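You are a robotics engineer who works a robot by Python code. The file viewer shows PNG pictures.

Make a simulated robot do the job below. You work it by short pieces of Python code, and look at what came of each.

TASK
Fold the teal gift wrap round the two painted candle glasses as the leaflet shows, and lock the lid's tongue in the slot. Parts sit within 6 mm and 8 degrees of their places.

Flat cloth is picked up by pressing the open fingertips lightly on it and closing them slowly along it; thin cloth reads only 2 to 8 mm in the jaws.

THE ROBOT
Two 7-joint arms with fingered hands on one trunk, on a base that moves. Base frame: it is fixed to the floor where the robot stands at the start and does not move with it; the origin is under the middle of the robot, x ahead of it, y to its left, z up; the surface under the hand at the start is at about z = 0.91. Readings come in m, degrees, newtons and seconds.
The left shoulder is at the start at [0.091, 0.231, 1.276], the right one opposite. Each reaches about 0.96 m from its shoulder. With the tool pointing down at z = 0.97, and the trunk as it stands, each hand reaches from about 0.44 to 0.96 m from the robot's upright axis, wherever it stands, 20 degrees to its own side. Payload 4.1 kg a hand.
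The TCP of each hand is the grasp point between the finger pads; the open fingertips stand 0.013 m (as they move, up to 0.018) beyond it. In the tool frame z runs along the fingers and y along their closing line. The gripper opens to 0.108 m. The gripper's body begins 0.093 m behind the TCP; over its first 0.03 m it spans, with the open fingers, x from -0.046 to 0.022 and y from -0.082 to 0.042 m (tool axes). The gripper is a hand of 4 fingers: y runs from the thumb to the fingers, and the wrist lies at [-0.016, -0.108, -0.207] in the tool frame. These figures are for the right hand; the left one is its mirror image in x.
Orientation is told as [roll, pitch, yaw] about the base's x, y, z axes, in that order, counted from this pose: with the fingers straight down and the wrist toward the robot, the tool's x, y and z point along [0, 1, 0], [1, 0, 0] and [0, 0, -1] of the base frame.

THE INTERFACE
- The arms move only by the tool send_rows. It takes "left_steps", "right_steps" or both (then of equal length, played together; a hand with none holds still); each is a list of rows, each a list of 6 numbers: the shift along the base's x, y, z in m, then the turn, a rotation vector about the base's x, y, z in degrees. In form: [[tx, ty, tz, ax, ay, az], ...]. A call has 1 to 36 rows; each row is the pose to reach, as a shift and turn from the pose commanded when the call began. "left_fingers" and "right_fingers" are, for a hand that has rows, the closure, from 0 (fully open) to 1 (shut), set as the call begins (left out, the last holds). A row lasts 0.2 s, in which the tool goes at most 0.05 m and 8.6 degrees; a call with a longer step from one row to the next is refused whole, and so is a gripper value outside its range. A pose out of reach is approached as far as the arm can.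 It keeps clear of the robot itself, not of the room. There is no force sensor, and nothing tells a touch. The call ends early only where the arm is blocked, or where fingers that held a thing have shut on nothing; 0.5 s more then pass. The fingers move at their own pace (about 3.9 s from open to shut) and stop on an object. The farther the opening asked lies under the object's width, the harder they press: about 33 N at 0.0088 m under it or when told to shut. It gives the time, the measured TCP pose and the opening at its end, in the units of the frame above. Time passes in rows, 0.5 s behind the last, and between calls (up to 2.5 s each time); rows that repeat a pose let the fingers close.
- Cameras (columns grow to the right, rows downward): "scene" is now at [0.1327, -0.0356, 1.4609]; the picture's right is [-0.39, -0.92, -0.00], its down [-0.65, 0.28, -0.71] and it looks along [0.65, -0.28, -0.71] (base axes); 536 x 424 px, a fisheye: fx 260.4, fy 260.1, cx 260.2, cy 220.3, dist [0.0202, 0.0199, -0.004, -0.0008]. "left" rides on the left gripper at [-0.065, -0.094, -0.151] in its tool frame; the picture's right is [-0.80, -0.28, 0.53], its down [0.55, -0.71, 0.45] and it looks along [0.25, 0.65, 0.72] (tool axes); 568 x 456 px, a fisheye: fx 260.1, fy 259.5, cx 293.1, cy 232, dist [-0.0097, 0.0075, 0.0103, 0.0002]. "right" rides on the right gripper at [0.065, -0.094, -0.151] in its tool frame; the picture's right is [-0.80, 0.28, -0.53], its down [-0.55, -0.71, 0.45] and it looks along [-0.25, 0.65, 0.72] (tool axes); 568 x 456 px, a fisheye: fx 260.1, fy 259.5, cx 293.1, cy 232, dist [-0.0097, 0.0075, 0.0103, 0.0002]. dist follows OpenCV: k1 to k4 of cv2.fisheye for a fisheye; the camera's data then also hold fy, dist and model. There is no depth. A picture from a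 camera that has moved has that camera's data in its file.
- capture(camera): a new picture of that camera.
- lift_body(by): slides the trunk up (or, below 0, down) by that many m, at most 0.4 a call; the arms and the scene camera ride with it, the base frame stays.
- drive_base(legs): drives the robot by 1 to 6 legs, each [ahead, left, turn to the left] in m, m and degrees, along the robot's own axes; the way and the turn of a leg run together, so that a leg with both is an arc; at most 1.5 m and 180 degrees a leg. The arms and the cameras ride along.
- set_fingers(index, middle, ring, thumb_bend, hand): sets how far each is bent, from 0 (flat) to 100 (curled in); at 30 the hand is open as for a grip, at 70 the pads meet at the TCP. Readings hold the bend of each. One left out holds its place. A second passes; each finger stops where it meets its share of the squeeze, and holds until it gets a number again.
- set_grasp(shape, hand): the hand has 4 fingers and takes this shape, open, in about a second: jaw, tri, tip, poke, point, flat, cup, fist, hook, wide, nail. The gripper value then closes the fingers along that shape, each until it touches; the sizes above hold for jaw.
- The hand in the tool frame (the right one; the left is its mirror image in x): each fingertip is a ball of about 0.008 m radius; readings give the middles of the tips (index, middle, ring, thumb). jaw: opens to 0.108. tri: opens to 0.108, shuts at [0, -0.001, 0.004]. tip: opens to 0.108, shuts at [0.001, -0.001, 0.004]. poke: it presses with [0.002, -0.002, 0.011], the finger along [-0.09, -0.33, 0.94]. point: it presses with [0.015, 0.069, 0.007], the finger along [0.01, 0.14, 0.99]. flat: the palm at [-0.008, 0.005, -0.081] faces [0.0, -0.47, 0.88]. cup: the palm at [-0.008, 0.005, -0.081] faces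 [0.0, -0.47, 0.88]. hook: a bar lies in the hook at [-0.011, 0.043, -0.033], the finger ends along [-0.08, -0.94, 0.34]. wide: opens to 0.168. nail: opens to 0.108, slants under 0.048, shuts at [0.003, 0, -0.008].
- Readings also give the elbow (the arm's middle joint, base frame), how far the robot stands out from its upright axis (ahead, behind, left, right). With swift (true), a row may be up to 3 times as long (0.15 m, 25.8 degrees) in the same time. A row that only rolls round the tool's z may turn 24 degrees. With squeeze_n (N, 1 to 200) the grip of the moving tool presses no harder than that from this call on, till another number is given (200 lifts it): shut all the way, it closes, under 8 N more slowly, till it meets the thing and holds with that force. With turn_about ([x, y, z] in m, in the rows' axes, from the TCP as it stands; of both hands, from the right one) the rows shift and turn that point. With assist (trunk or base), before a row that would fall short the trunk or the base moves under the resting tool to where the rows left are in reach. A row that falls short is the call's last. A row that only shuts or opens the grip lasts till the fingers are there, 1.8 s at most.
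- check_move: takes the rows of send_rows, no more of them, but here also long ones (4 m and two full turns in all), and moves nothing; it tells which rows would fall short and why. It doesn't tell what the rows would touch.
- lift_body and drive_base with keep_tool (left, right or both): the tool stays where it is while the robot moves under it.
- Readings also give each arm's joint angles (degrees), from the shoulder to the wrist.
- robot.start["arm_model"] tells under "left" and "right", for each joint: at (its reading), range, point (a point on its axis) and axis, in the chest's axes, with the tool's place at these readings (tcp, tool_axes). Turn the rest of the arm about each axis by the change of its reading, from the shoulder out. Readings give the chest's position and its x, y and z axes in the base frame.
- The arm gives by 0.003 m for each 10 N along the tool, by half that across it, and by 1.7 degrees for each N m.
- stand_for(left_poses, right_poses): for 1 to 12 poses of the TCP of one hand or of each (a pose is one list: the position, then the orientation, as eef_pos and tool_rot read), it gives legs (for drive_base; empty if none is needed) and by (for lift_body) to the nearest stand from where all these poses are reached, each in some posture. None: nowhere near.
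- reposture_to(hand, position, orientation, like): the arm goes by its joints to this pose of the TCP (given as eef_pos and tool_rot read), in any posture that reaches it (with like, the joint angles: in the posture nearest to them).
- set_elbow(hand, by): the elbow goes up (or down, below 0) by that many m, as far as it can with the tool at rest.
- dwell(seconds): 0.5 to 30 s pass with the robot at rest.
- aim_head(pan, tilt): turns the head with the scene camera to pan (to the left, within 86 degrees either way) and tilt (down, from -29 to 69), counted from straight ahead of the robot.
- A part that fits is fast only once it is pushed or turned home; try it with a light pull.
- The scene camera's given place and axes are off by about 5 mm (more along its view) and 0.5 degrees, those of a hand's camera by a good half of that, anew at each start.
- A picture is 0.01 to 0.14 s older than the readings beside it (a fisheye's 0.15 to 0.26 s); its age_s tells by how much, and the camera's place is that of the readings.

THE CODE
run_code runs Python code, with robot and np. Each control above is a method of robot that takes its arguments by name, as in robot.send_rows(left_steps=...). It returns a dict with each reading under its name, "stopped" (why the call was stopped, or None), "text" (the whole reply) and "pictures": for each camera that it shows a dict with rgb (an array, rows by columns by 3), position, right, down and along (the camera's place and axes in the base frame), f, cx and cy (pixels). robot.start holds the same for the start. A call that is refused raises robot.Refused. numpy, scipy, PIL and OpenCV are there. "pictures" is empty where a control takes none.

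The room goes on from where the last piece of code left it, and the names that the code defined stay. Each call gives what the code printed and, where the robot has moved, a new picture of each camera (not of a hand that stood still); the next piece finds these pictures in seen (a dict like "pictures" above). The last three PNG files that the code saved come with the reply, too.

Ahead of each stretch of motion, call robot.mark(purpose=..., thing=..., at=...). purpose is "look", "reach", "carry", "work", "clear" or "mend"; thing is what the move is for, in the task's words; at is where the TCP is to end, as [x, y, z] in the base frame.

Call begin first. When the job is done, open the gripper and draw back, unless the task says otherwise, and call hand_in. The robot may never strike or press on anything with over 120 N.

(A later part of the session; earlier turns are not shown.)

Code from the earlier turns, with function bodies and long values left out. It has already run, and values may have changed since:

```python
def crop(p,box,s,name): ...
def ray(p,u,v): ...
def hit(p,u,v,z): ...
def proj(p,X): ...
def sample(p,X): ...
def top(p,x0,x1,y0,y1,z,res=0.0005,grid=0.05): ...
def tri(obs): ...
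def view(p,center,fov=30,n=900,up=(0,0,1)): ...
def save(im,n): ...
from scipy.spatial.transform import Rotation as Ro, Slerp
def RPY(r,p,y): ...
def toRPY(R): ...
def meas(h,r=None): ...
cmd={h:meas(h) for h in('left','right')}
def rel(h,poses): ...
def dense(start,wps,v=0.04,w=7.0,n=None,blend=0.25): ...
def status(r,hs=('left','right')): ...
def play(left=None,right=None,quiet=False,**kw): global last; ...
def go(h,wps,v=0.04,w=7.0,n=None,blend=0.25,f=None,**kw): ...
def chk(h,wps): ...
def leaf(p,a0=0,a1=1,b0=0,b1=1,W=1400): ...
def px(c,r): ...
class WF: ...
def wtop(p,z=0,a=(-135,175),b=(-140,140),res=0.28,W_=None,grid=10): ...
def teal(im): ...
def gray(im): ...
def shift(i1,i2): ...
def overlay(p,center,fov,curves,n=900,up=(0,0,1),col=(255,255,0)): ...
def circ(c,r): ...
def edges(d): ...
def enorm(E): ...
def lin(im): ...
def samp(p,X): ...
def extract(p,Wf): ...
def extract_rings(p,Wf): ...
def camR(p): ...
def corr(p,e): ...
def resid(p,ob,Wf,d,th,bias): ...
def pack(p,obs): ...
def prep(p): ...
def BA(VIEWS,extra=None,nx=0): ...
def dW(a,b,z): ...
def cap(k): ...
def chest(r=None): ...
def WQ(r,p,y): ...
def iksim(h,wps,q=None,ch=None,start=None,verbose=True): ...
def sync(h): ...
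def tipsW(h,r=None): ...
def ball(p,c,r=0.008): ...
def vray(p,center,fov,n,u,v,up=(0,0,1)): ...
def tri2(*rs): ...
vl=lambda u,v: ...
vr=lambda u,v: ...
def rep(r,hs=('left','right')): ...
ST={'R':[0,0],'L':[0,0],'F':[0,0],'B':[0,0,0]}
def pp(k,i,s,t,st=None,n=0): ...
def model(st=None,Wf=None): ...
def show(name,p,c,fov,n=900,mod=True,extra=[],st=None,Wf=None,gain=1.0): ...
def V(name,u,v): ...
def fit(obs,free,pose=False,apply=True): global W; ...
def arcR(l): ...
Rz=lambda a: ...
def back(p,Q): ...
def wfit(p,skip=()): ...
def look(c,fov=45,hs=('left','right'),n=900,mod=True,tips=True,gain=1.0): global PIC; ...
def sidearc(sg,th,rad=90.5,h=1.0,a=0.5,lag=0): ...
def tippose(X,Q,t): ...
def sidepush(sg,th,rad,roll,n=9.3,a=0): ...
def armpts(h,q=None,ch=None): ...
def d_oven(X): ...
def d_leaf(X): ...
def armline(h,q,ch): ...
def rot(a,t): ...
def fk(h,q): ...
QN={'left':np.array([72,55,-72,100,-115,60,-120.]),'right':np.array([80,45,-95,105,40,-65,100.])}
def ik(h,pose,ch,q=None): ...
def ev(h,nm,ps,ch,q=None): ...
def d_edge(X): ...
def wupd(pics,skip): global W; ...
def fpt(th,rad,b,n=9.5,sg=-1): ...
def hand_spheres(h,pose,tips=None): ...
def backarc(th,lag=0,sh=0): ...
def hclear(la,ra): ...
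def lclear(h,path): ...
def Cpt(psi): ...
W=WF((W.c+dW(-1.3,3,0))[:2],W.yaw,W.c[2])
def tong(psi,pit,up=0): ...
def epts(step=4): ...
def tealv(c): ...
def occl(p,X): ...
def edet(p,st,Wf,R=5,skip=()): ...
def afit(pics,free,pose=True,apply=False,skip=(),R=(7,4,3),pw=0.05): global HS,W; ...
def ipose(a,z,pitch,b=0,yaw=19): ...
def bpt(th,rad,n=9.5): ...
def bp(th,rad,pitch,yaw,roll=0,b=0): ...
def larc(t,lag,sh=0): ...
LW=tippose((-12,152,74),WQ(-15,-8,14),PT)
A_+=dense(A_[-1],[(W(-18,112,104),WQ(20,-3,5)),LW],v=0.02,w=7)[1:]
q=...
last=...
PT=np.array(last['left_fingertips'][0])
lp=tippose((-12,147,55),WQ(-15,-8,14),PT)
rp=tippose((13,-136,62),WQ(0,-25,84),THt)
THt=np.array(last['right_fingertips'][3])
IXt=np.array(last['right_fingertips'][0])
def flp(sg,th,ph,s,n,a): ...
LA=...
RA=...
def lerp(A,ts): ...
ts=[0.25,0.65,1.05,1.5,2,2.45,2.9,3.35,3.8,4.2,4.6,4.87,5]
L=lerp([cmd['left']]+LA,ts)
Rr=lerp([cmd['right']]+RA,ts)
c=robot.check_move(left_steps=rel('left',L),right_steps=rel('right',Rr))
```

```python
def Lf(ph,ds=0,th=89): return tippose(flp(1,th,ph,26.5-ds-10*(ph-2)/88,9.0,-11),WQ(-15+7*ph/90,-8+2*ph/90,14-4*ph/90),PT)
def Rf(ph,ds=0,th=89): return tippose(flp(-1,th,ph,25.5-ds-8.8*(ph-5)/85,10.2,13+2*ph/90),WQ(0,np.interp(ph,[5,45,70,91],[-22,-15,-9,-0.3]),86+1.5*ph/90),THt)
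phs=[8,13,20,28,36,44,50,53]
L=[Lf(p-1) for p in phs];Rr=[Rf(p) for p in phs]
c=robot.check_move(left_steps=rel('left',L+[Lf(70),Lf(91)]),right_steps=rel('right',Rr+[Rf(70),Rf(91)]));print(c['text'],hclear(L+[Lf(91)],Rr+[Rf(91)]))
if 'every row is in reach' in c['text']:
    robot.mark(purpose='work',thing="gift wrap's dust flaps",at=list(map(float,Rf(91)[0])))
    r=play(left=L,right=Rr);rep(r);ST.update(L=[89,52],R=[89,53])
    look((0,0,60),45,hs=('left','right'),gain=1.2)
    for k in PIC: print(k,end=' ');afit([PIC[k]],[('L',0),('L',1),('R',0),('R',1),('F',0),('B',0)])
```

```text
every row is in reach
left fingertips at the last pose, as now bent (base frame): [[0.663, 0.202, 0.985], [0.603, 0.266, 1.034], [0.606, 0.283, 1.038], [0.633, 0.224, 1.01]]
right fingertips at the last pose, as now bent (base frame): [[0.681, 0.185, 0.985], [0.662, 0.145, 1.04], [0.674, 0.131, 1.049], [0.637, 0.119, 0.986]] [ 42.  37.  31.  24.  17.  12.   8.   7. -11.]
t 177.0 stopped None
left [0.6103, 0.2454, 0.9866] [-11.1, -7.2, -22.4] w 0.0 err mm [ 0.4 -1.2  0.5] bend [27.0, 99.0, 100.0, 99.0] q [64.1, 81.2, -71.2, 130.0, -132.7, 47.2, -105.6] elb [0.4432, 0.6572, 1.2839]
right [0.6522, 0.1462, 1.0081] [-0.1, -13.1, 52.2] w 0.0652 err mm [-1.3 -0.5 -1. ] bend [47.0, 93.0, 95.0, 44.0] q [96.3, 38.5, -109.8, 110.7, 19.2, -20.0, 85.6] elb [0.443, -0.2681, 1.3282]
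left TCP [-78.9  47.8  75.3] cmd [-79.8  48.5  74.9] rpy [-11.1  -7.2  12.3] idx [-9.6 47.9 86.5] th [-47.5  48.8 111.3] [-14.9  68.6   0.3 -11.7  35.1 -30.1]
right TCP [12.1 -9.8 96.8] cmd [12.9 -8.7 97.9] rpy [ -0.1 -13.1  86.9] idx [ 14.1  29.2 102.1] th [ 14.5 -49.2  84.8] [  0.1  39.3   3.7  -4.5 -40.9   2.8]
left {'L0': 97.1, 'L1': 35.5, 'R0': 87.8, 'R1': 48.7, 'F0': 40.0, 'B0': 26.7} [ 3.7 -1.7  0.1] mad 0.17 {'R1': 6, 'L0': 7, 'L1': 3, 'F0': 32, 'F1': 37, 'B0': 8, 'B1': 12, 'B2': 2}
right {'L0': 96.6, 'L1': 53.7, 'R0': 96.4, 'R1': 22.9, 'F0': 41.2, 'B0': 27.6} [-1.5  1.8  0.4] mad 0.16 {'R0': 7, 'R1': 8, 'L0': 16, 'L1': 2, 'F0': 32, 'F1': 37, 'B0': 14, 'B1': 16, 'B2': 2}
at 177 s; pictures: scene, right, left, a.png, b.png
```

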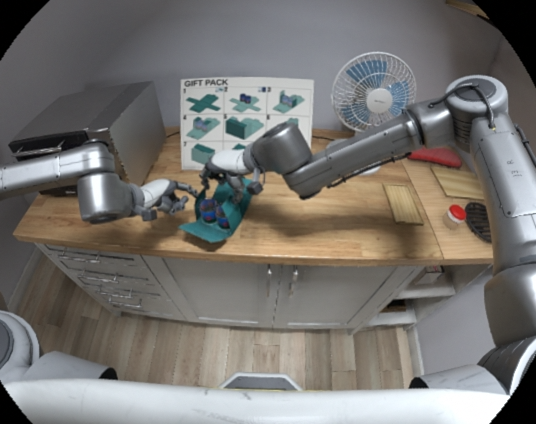

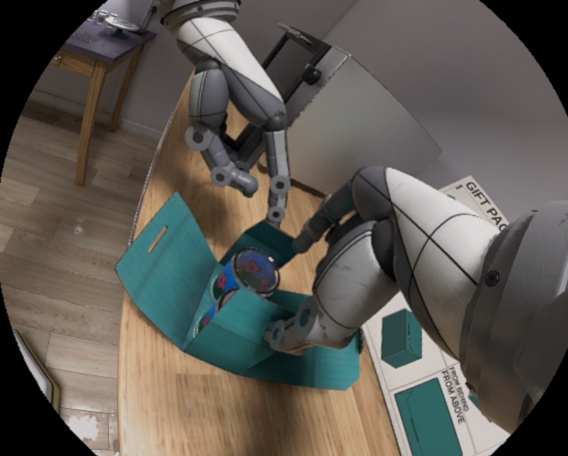

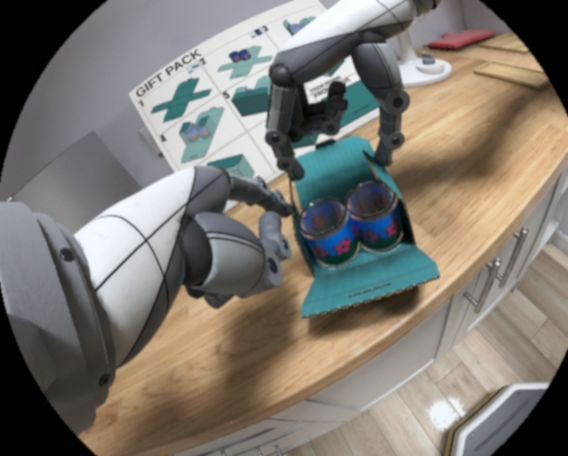

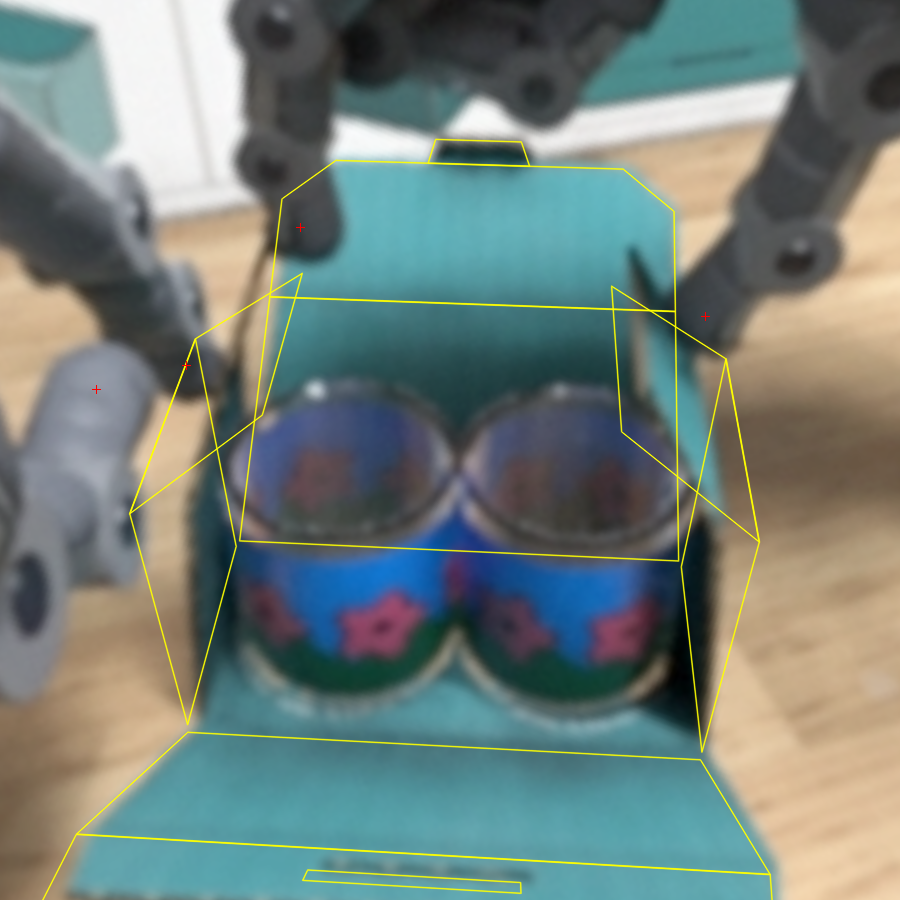

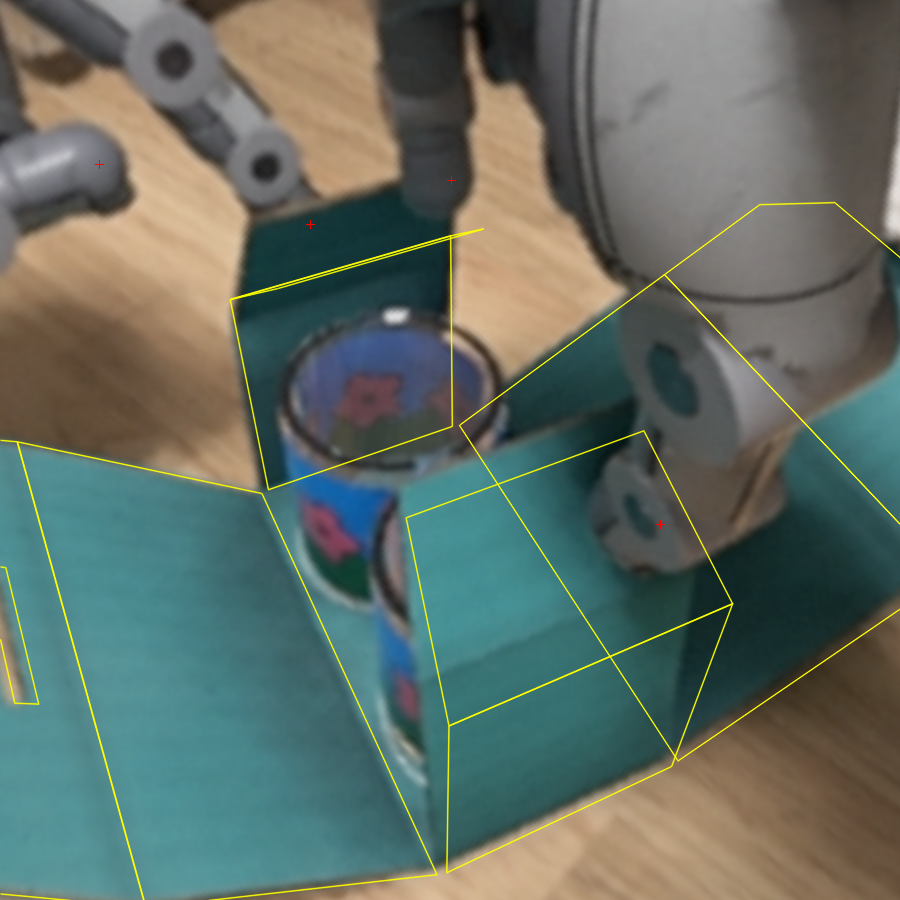

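```python
THt=np.array(last['right_fingertips'][3])
def Lg(ab,s,th,a=-12): return tippose(flp(1,th,ab-th,s,9.0,a),WQ(np.interp(ab,[116,180],[-11,-8]),np.interp(ab,[116,180],[-7,-6]),np.interp(ab,[116,180],[12,10])),PT)
def Rg(ab,s,th,p,a=14.5): return tippose(flp(-1,th,ab-th,s,10.0,a),WQ(0,p,87),THt)
tab=[(117,20,96.5,-16),(119,20,96.5,-19),(126,20,96.5,-19.5),(135,19.5,96.3,-18.5),(144,19,96,-17),(153,18.3,95.3,-15),(161,17.6,94.3,-13),(167,17.2,93.3,-11),(170,17,92.8,-10)]
L=[Lg(a,s,t) for a,s,t,p in tab];Rr=[Rg(max(a,120),s-1,t,p) for a,s,t,p in tab]
print([W.inv(p+Q@PT).round().tolist() for p,Q in L]);print([W.inv(p+Q@THt).round().tolist() for p,Q in Rr]);print([W.inv(p+Q@IXt).round().tolist() for p,Q in Rr])
r=play(left=L,right=Rr);rep(r);ST.update(L=[94,75],R=[94,75])
look((0,0,60),45,hs=('left','right','scene'),gain=1.2)
for k in PIC: print(k,end=' ');afit([PIC[k]],[('L',0),('L',1),('R',0),('R',1),('F',0),('B',0)])
```

```text
[[-12.0, 48.0, 87.0], [-12.0, 47.0, 87.0], [-12.0, 45.0, 86.0], [-12.0, 42.0, 85.0], [-12.0, 40.0, 83.0], [-12.0, 38.0, 81.0], [-12.0, 38.0, 79.0], [-12.0, 38.0, 78.0], [-12.0, 38.0, 77.0]]
[[14.0, -48.0, 86.0], [14.0, -48.0, 86.0], [14.0, -46.0, 86.0], [14.0, -43.0, 85.0], [15.0, -41.0, 84.0], [15.0, -40.0, 82.0], [14.0, -39.0, 80.0], [14.0, -39.0, 78.0], [15.0, -39.0, 78.0]]
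[[14.0, 29.0, 107.0], [14.0, 28.0, 111.0], [14.0, 30.0, 112.0], [14.0, 33.0, 110.0], [14.0, 36.0, 106.0], [14.0, 38.0, 102.0], [14.0, 39.0, 97.0], [14.0, 40.0, 93.0], [14.0, 40.0, 91.0]]
t 180.0 stopped None
left [0.6052, 0.2407, 0.9774] [-8.5, -6.7, -24.2] w 0.0 err mm [ 0.4 -0.5 -1.8] bend [27.0, 99.0, 100.0, 99.0] q [64.7, 79.3, -71.6, 130.8, -133.6, 50.2, -106.6] elb [0.4509, 0.6497, 1.2755]
right [0.6578, 0.1554, 0.9983] [0.0, -10.1, 52.2] w 0.0627 err mm [-0.4  0.5 -0.6] bend [47.0, 93.0, 95.0, 47.0] q [99.8, 35.2, -113.1, 108.2, 23.3, -18.3, 85.9] elb [0.4532, -0.2441, 1.3442]
left TCP [-80.4  41.   66.1] cmd [-81.   41.2  68. ] rpy [-8.5 -6.7 10.5] idx [-10.7  38.7  77.5] th [-48.4  39.7 101.5] [-15.4  68.9  -1.1 -11.7  35.1 -30.1]
right TCP [11.5  0.9 87. ] cmd [12.1  0.7 87.6] rpy [ -0.  -10.1  86.9] idx [13.4 40.2 90.3] th [ 13.7 -35.4  77.6] [  0.1  39.3   3.7  -4.2 -37.2   3. ]
left {'L0': 97.0, 'L1': 56.8, 'R0': 96.8, 'R1': 79.8, 'F0': 40.1, 'B0': 26.7} [ 2.2 -2.5  3.7] mad 0.15 {'R0': 1, 'R1': 7, 'L0': 4, 'L1': 6, 'F0': 32, 'F1': 37, 'B0': 2, 'B1': 5}
right {'L0': 95.6, 'L1': 59.2, 'R0': 97.2, 'R1': 74.6, 'F0': 41.2, 'B0': 27.5} [-3.3  1.3  4.1] mad 0.19 {'R0': 5, 'R1': 6, 'L0': 14, 'L1': 17, 'F0': 32, 'F1': 37, 'B0': 15, 'B1': 16, 'B2': 2}
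scene {'L0': 102.1, 'L1': 42.6, 'R0': 96.1, 'R1': 73.4, 'F0': 40.4, 'B0': 31.1} [-0.6 -0.5  3. ] mad 0.18 {'R0': 14, 'R1': 5, 'L0': 4, 'L1': 13, 'F0': 32, 'F1': 34, 'B0': 20, 'B1': 1}
at 180 s; pictures: scene, right, left, a.png, b.png, c.png
```

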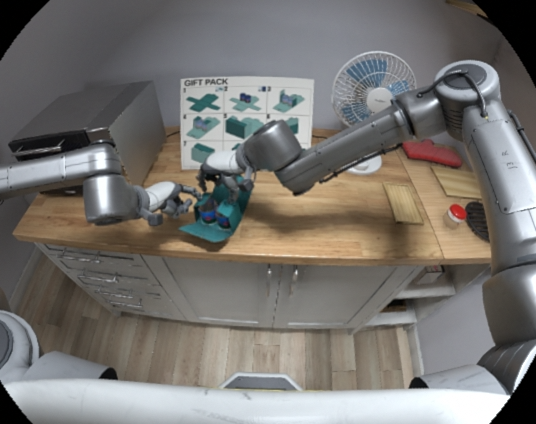

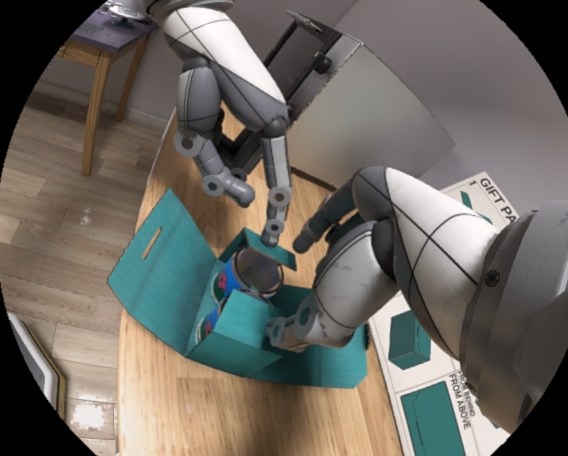

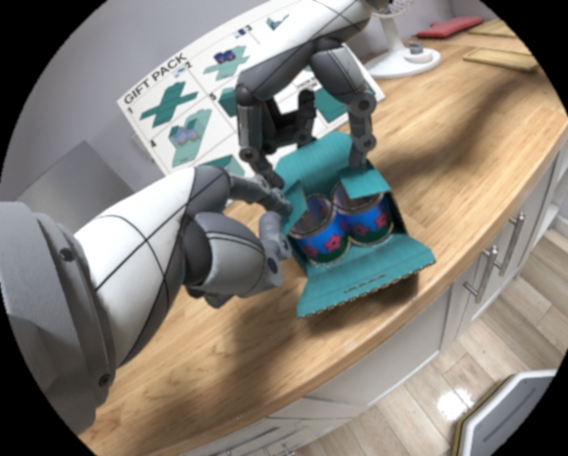

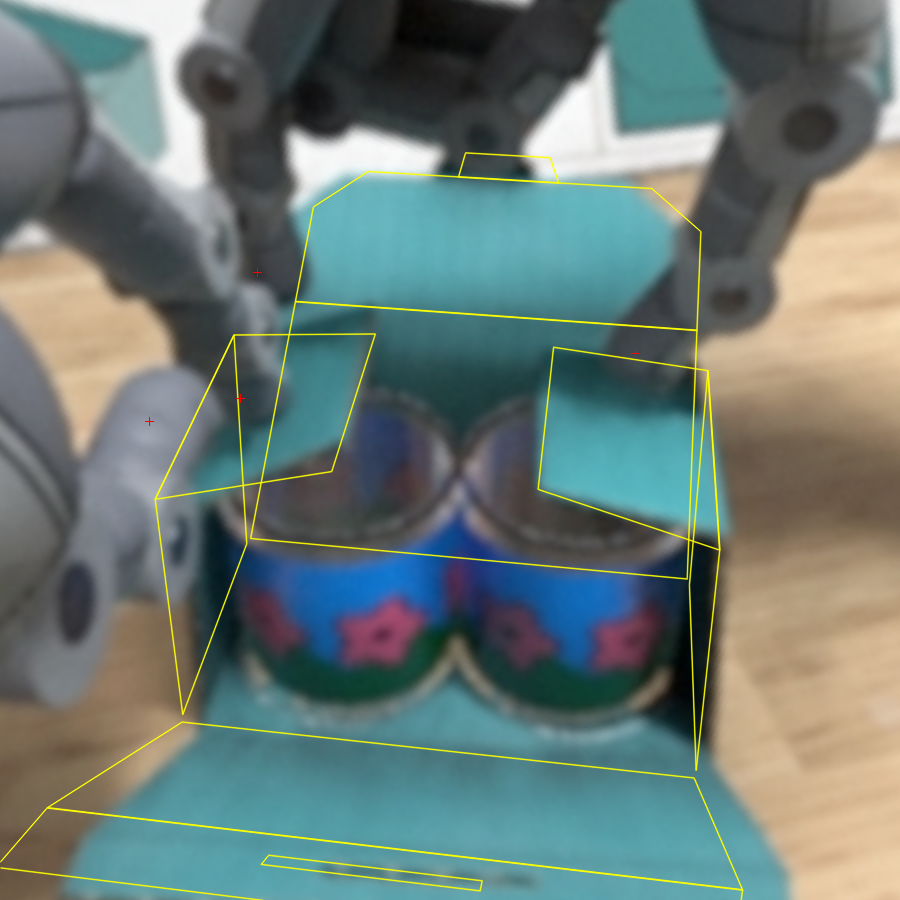

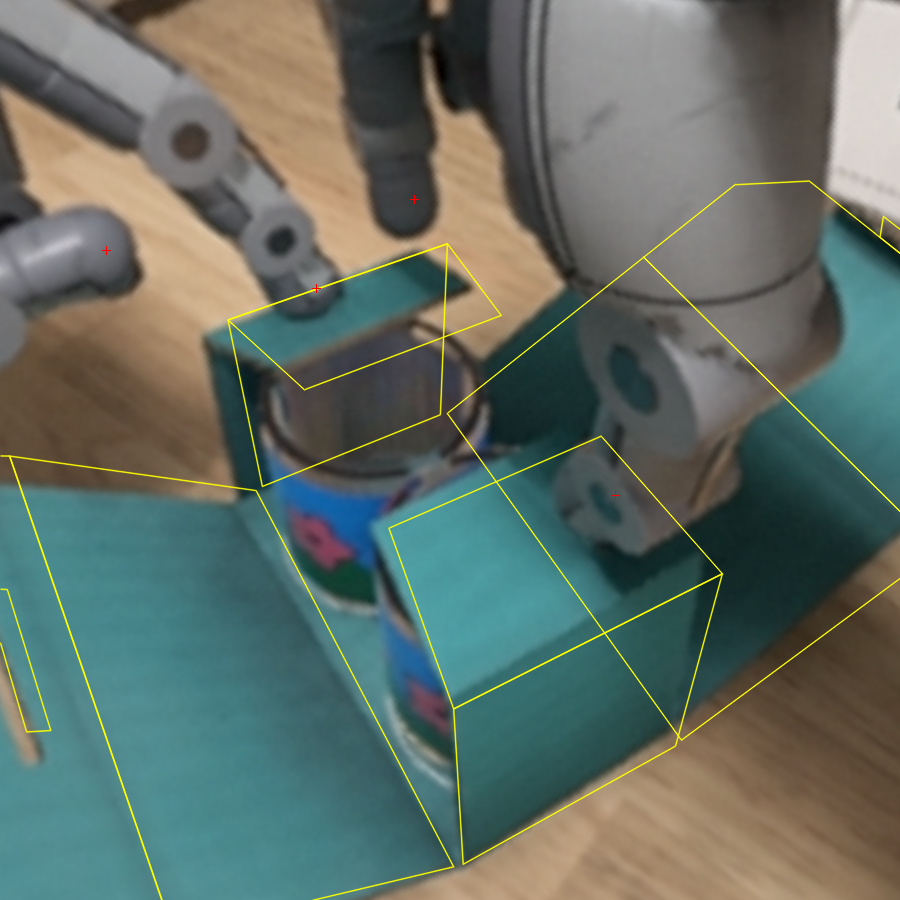

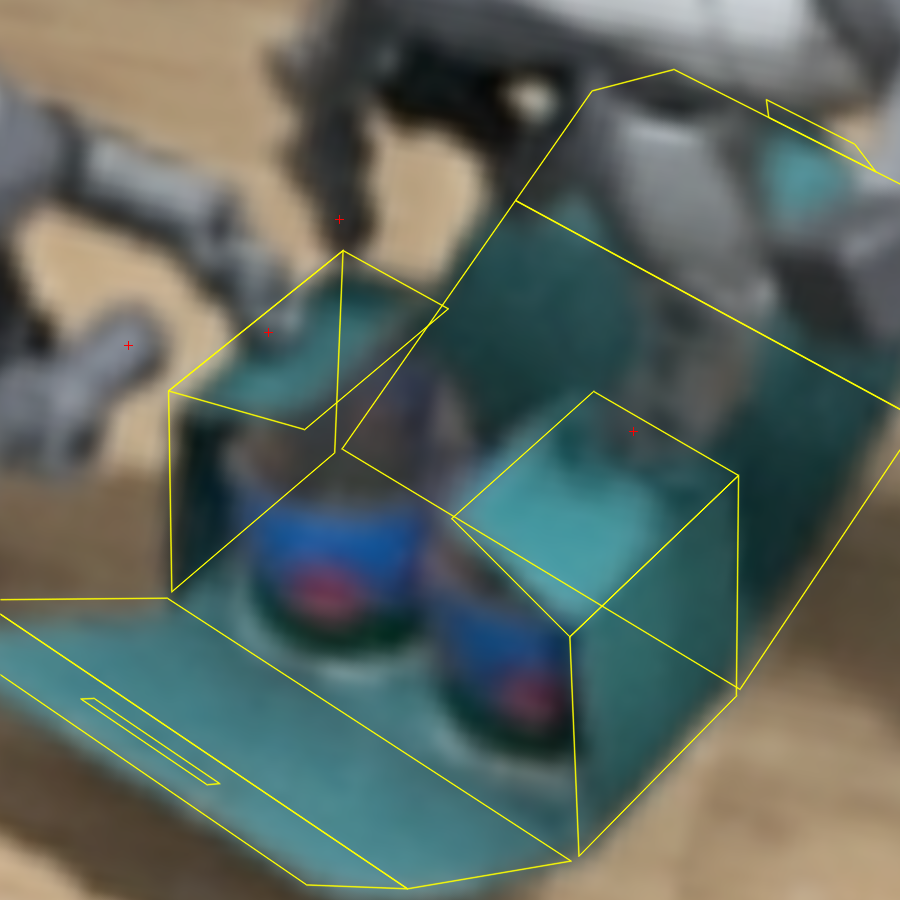

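```python
ST.update(L=[96.5,58],R=[97,76])
def avgfit(ks,free,**kw):
    global W
    rs=[]
    for k in ks: print(k,end=' ');rs.append(afit([PIC[k]],free,**kw))
    W=WF(np.mean([w.c[:2] for _,w in rs],0),np.mean([w.yaw for _,w in rs]),W.c[2])
    for k,i in free: ST[k][i]=float(np.median([s[k][i] for s,_ in rs]))
avgfit(PIC,[('F',0)]);rep(last)
THt=np.array(last['right_fingertips'][3]);PT=np.array(last['left_fingertips'][0])
cl=W.inv(cmd['left'][0]+cmd['left'][1]@PT);cr=W.inv(cmd['right'][0]+cmd['right'][1]@THt);print(cl,cr)
QL=cmd['left'][1]
L=[tippose(cl+d,QL,PT) for d in[(0,-.3,-1),(0,-.3,-2.5),(0,.7,-3.5),(0,2.5,-3.8),(0,4.3,-3.8),(0,5.5,-3.8),(0,6,-3.8)]]
Rr=[tippose(cr+d,WQ(0,p,y),THt) for d,p,y in[((0,-.3,-.3),-9.7,83.5),((0,-1,-.8),-8.8,84),((0,-2.3,-1),-7.5,84.8),((0,-3.8,-1),-6,85.6),((0,-5.2,-1),-4.7,86.3),((0,-6.2,-1),-3.7,86.8),((0,-6.6,-1),-3,87)]]
r=play(left=L,right=Rr);rep(r);ST.update(L=[91,86],R=[91,87])
look((0,0,60),45,hs=('left','right','scene'),gain=1.2)
for k in PIC: print(k,end=' ');afit([PIC[k]],[('L',0),('L',1),('R',0),('R',1),('F',0),('B',0)])
```

```text
left {'F0': 40.3} [ 1.7 -2.4  3.7] mad 0.15 {'R0': 1, 'R1': 7, 'L0': 4, 'L1': 6, 'F0': 32, 'F1': 37, 'B0': 2, 'B1': 6}
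right {'F0': 41.1} [-3.2  1.4  4. ] mad 0.24 {'R0': 5, 'R1': 7, 'L0': 12, 'L1': 17, 'F0': 32, 'F1': 37, 'B0': 16, 'B1': 16, 'B2': 2}
scene {'F0': 40.3} [-0.3 -0.2  3.5] mad 0.24 {'R0': 13, 'R1': 5, 'L0': 4, 'L1': 12, 'F0': 32, 'F1': 34, 'B0': 20, 'B1': 2}
left TCP [-76.9  46.6  66.1] cmd [-77.5  46.8  68. ] rpy [-8.5 -6.7  6.8] idx [-7.5 39.7 77.5] th [-45.1  43.2 101.5] [-15.4  68.9  -1.1 -11.7  35.1 -30.1]
right TCP [12.1  0.5 87. ] cmd [12.7  0.3 87.6] rpy [  0.  -10.1  83.2] idx [16.7 39.6 90.3] th [ 12.  -35.8  77.6] [  0.1  39.3   3.7  -4.2 -37.2   3. ]
[-8.0636 39.6277 78.7015] [ 12.6522 -36.101   78.1938]
t 181.9 stopped None
left [0.6077, 0.2456, 0.9746] [-8.5, -6.7, -24.2] w 0.1039 err mm [-0.2 -0.8 -0.8] bend [28.0, 99.0, 100.0, 99.0] q [64.2, 79.8, -71.8, 130.2, -133.6, 49.2, -107.2] elb [0.4444, 0.6514, 1.2771]
right [0.6523, 0.1522, 0.9919] [0.1, -3.1, 56.5] w 0.0633 err mm [-0.9  1.1 -1.5] bend [47.0, 93.0, 95.0, 46.0] q [109.3, 30.7, -122.7, 105.7, 32.4, -8.9, 83.4] elb [0.4555, -0.1969, 1.3934]
left TCP [-77.3  52.1  63.3] cmd [-77.5  52.8  64.2] rpy [-8.5 -6.7  6.8] idx [-9.5 44.7 73.2] th [-45.5  48.7  98.7] [-15.5  67.1   0.2 -11.7  35.1 -30.1]
right TCP [ 9.1 -5.1 80.6] cmd [10.4 -5.5 82.1] rpy [ 0.1 -3.1 87.5] idx [10.7 34.4 79.1] th [ 10.5 -44.3  76. ] [  0.1  39.3   3.7  -3.2 -39.3   2.5]
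left {'L0': 90.6, 'L1': 89.7, 'R0': 87.0, 'R1': 93.9, 'F0': 40.0, 'B0': 27.1} [ 3.3 -0.3  0.4] mad 0.13 {'R0': 1, 'R1': 6, 'L0': 10, 'L1': 4, 'F0': 32, 'F1': 37, 'B1': 13}
right {'L0': 89.1, 'L1': 92.7, 'R0': 89.1, 'R1': 96.4, 'F0': 41.3, 'B0': 25.7} [-2.4  1.6  0.8] mad 0.14 {'R0': 1, 'R1': 13, 'L0': 16, 'L1': 14, 'F0': 32, 'F1': 36, 'B0': 2, 'B1': 15, 'B2': 2}
scene {'L0': 92.9, 'L1': 80.5, 'R0': 77.1, 'R1': 87.0, 'F0': 40.8, 'B0': 26.7} [-1.   1.  -0.2] mad 0.18 {'R0': 14, 'L0': 7, 'L1': 9, 'F0': 32, 'F1': 32, 'B0': 17, 'B1': 13}
at 182 s; pictures: scene, right, left, a.png, b.png, c.png
```

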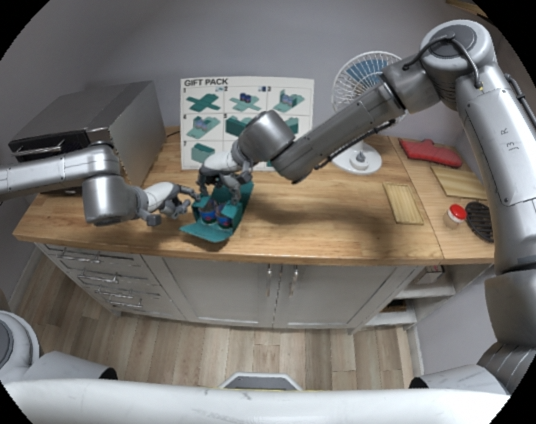

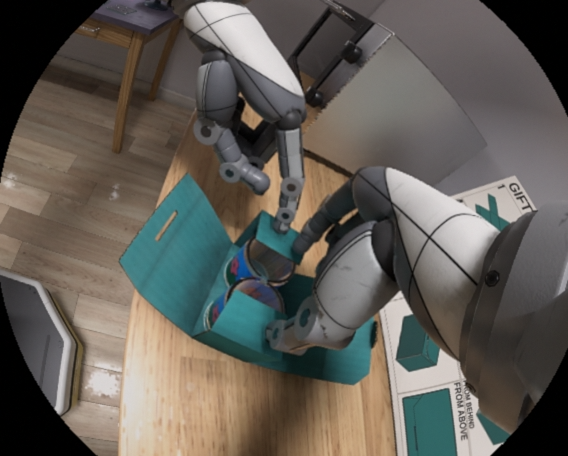

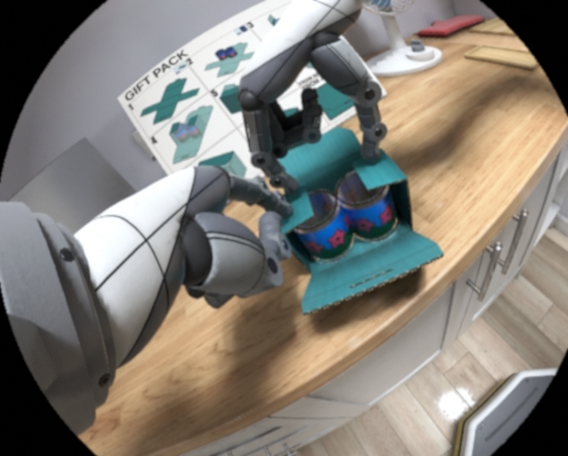

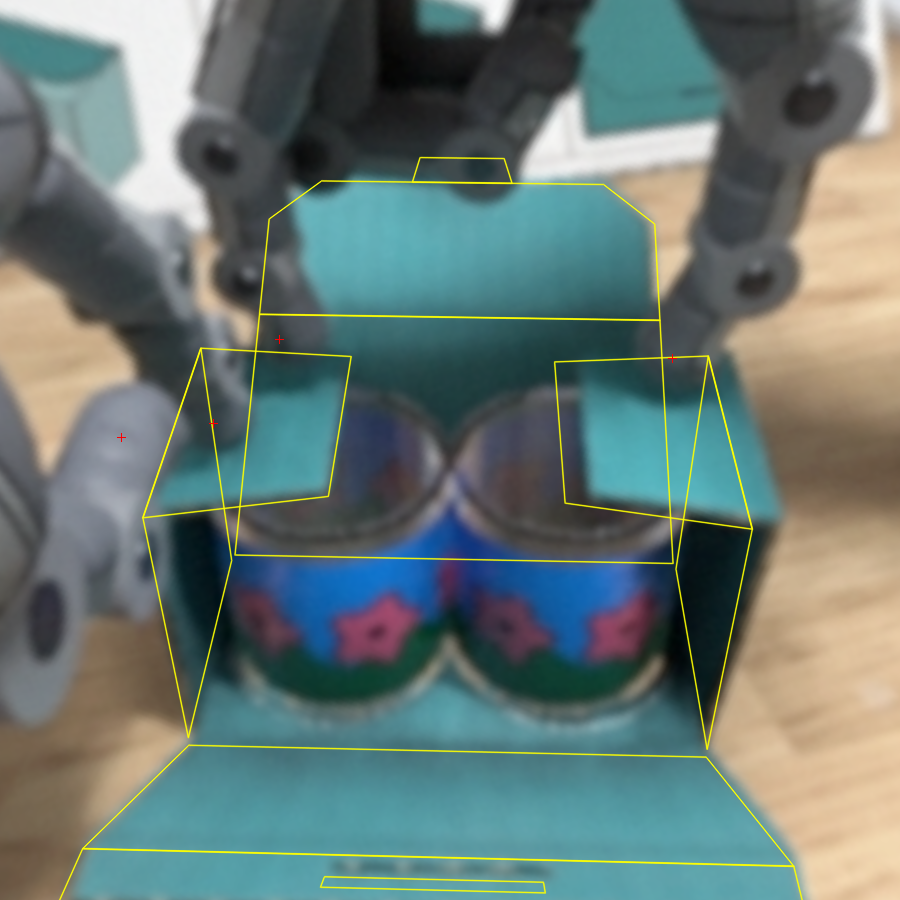

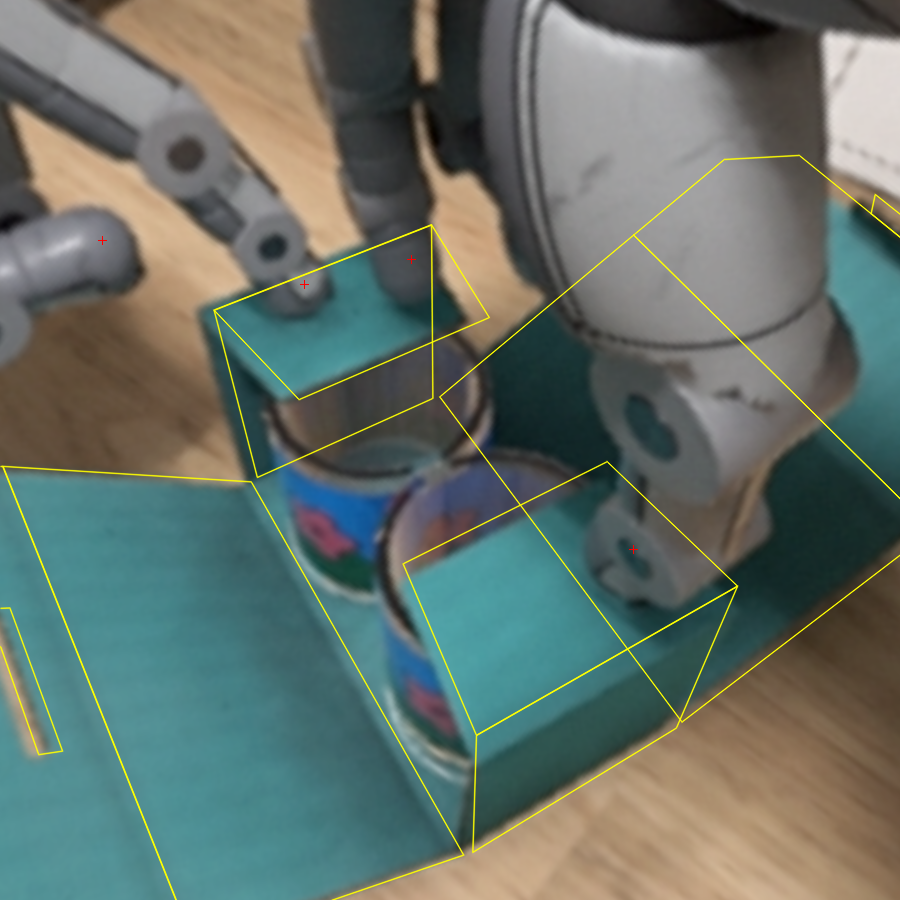

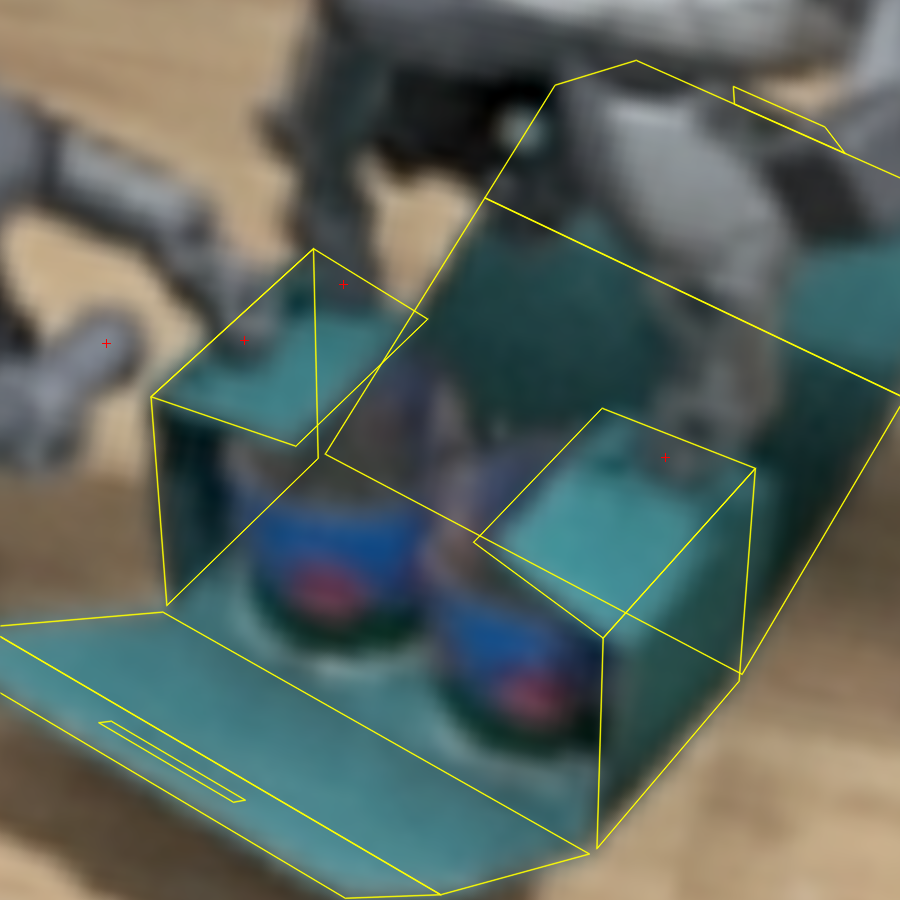

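```python
ST.update(L=[90,91],R=[88,95]);avgfit(PIC,[('F',0)]);rep(last)
THt=np.array(last['right_fingertips'][3]);PT=np.array([-0.0155,0.0679,0.0004])
cr=W.inv(cmd['right'][0]+cmd['right'][1]@THt);print(cr)
QN['right'][2]=-122
for o in[(0,-1,85),(8,-1,85),(-8,-1,85)]:
    ps=tippose(cr,WQ(*o),THt);ev('right',o,ps,chest(),last['right_joint angles']);print(W.inv(ps[0]+ps[1]@IXt).round(1))
def fl(th,ph,s,n,b):
    t=np.radians(th);u=np.radians(th+ph)
    return (-(29.3+68*np.cos(t)+s*np.cos(u)+n*np.sin(u)),b,-0.3+68*np.sin(t)+s*np.sin(u)-n*np.cos(u))
q=last['left_joint angles']
for o in[(-8,-7,6),(-8,-15,6),(-8,-15,-8),(-8,-15,-20),(0,-15,-20),(-8,-22,-20),(-8,-7,-10)]:
    ev('left',o,tippose((-116,43,54),WQ(*o),PT),chest(),q)
for o in[(-8,-7,6),(-8,-7,-10),(-8,-7,-25),(-15,-7,-10)]:
    ev('left',o,tippose((-21,50,77),WQ(*o),PT),chest(),q)
```

```text
left {'F0': 39.9} [ 3.6 -0.3  0.4] mad 0.14 {'R0': 1, 'R1': 8, 'L0': 10, 'L1': 4, 'F0': 32, 'F1': 37, 'B1': 13}
right {'F0': 41.6} [-2.7  1.6  0.7] mad 0.25 {'R0': 2, 'R1': 14, 'L0': 16, 'L1': 14, 'F0': 32, 'F1': 36, 'B0': 2, 'B1': 15, 'B2': 1}
scene {'F0': 39.7} [1.1 0.4 0.2] mad 0.24 {'R0': 11, 'R1': 1, 'L0': 7, 'L1': 9, 'F0': 32, 'F1': 34, 'B0': 17, 'B1': 13}
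left TCP [-77.6  52.1  63.3] cmd [-77.8  52.9  64.2] rpy [-8.5 -6.7  6.4] idx [-9.9 44.2 73.2] th [-45.8  48.5  98.7] [-15.5  67.1   0.2 -11.7  35.1 -30.1]
right TCP [ 8.3 -5.7 80.6] cmd [ 9.7 -6.2 82.1] rpy [ 0.1 -3.1 87.1] idx [10.3 33.7 79.1] th [  9.5 -44.9  76. ] [  0.1  39.3   3.7  -3.2 -39.3   2.5]
[ 10.5434 -45.3998  77.5832]
   r (0, -1, 85)    [ 111.   29. -124.  105.   39.  -10.   81.] e0.000 marg 23 oven 0.37 leaf 0.31 trunk 0.51 [ 0.46 -0.18  1.4 ]
[14.1 33.2 77.8]
   r (8, -1, 85)    [ 112.   28. -128.  102.   42.    2.   83.] e0.000 marg 19 oven 0.37 leaf 0.29 trunk 0.52 [ 0.46 -0.17  1.41]
[14.  33.2 78.2]
   r (-8, -1, 85)   [ 111.   29. -122.  108.   32.  -19.   83.] e0.000 marg 25 oven 0.36 leaf 0.33 trunk 0.49 [ 0.46 -0.18  1.4 ]
[14.3 33.2 77.3]
   l (-8, -7, 6)    [  55.   90.  -72.  146. -146.   50.  -98.] e0.000 marg -2 oven 0.32 leaf 0.50 trunk 0.41 [0.39 0.7  1.29]
   l (-8, -15, 6)   [  49.   90.  -72.  150. -165.   51.  -88.] e0.000 marg -6 oven 0.35 leaf 0.51 trunk 0.41 [0.38 0.7  1.27]
   l (-8, -15, -8)  [  49.   96.  -72.  140. -155.   26. -107.] e0.000 marg 4 oven 0.30 leaf 0.48 trunk 0.46 [0.35 0.71 1.3 ]
   l (-8, -15, -20) [  76.   95. -108.  127. -122.    2. -148.] e0.000 marg 17 oven 0.22 leaf 0.46 trunk 0.50 [0.37 0.7  1.33]
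   l (0, -15, -20)  [  49.   96.  -72.  135. -141.   18. -133.] e0.000 marg 9 oven 0.28 leaf 0.47 trunk 0.48 [0.35 0.71 1.3 ]
   l (-8, -22, -20) [  45.   96.  -73.  131. -155.    4. -118.] e0.000 marg 9 oven 0.26 leaf 0.46 trunk 0.51 [0.35 0.72 1.29]
   l (-8, -7, -10)  [  52.   95.  -72.  134. -124.   26. -135.] e0.000 marg 10 oven 0.27 leaf 0.47 trunk 0.47 [0.36 0.71 1.3 ]
   l (-8, -7, 6)    [  64.   82.  -72.  131. -133.   49. -108.] e0.000 marg 13 oven 0.24 leaf 0.42 trunk 0.46 [0.44 0.66 1.28]
   l (-8, -7, -10)  [  60.   85.  -72.  120. -109.   30. -147.] e0.000 marg 24 oven 0.18 leaf 0.40 trunk 0.51 [0.42 0.68 1.28]
   l (-8, -7, -25)  [  55.   84.  -72.  111.  -74.   28. -197.] e0.000 marg -25 oven 0.14 leaf 0.37 trunk 0.57 [0.42 0.68 1.26]
   l (-15, -7, -10) [  56.   85.  -72.  116.  -92.   24. -163.] e0.000 marg 9 oven 0.17 leaf 0.39 trunk 0.54 [0.41 0.68 1.27]
at 182 s; pictures: none, as the robot has not moved
```

```python
RH=tippose(cr+[0.5,1.2,0],WQ(0,-0.8,84.8),THt)
Rr=dense(cmd['right'],[RH],n=3)
wp=[tippose((-14,45,88),WQ(-8,-7,5),PT),tippose((-112,43,84),WQ(-5,-7,-9),PT),tippose((-119,43,56),WQ(-5,-7,-10),PT)]
L=[cmd['left']]*2+dense(cmd['left'],wp,v=0.02,w=5,blend=0.15);Rr+=[RH]*(len(L)-3)
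print([W.inv(p+Q@PT).round().tolist() for p,Q in L])
c=robot.check_move(left_steps=rel('left',L),right_steps=rel('right',Rr));print(c['text'])
if 'every row is in reach' in c['text']:
    robot.mark(purpose='reach',thing="gift wrap's slotted front wall",at=list(map(float,L[-1][0])))
    r=play(left=L,right=Rr);rep(r)
    look((-30,0,60),55,hs=('left','right','scene'),gain=1.2)
    for k in PIC: print(k,end=' ');afit([PIC[k]],[('L',0),('L',1),('R',0),('R',1),('F',0),('B',0)])
```

```text
[[-9.0, 45.0, 73.0], [-9.0, 45.0, 73.0], [-11.0, 45.0, 80.0], [-20.0, 45.0, 86.0], [-39.0, 44.0, 87.0], [-60.0, 44.0, 86.0], [-80.0, 44.0, 85.0], [-101.0, 43.0, 84.0], [-114.0, 43.0, 75.0], [-117.0, 43.0, 62.0], [-119.0, 43.0, 56.0]]
every row is in reach
left fingertips at the last pose, as now bent (base frame): [[0.568, 0.261, 0.967], [0.526, 0.336, 1.015], [0.533, 0.351, 1.02], [0.544, 0.288, 0.991]]
right fingertips at the last pose, as now bent (base frame): [[0.677, 0.184, 0.988], [0.659, 0.143, 1.042], [0.671, 0.129, 1.051], [0.635, 0.118, 0.988]]
t 184.9 stopped None
left [0.5255, 0.3129, 0.9548] [-4.9, -7.6, -39.9] w 0.0 err mm [-0.8 -1.5 -3.2] bend [28.0, 99.0, 100.0, 99.0] q [57.1, 95.5, -76.7, 138.6, -135.5, 30.2, -123.6] elb [0.3621, 0.7031, 1.3127]
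right [0.6549, 0.151, 0.9925] [-0.2, -0.8, 54.4] w 0.046 err mm [-0.5 -0.4  0.6] bend [53.0, 97.0, 99.0, 53.0] q [111.8, 28.7, -124.9, 105.2, 35.4, -9.2, 84.7] elb [0.4549, -0.1802, 1.4048]
left TCP [-182.6   68.2   43.5] cmd [-182.6   69.9   46.8] rpy [-4.9 -7.6 -9.3] idx [-118.7   42.3   53.9] th [-153.7   54.3   78.9] [-15.3  68.   -0.1 -11.7  35.1 -30.1]
right TCP [11.2 -5.4 81.2] cmd [11.4 -4.8 80.6] rpy [-0.2 -0.8 85. ] idx [12.7 24.4 78.2] th [ 11.2 -35.9  78.6] [  1.1  29.8   3.4  -2.7 -30.4   2.2]
left {'L0': 89.0, 'L1': 89.9, 'R0': 90.2, 'R1': 89.9, 'F0': 40.0, 'B0': 10.9} [-1.8  2.9  0.7] mad 0.08 {'R1': 3, 'L1': 2, 'F0': 3, 'F1': 11, 'B1': 1}
right {'L0': 94.9, 'L1': 82.4, 'R0': 98.9, 'R1': 72.7, 'F0': 41.2, 'B0': 26.4} [-3.5  1.   0.1] mad 0.13 {'R0': 5, 'R1': 3, 'L0': 15, 'L1': 10, 'F0': 32, 'F1': 29, 'B0': 8, 'B1': 15, 'B2': 2}
scene {'L0': 93.7, 'L1': 84.7, 'R0': 90.3, 'R1': 85.6, 'F0': 40.0, 'B0': 26.8} [-0.1 -0.2  0. ] mad 0.2 {'R0': 14, 'R1': 3, 'L0': 6, 'L1': 8, 'F0': 30, 'F1': 26, 'B0': 14, 'B1': 16}
at 185 s; pictures: scene, right, left, a.png, b.png, c.png
```

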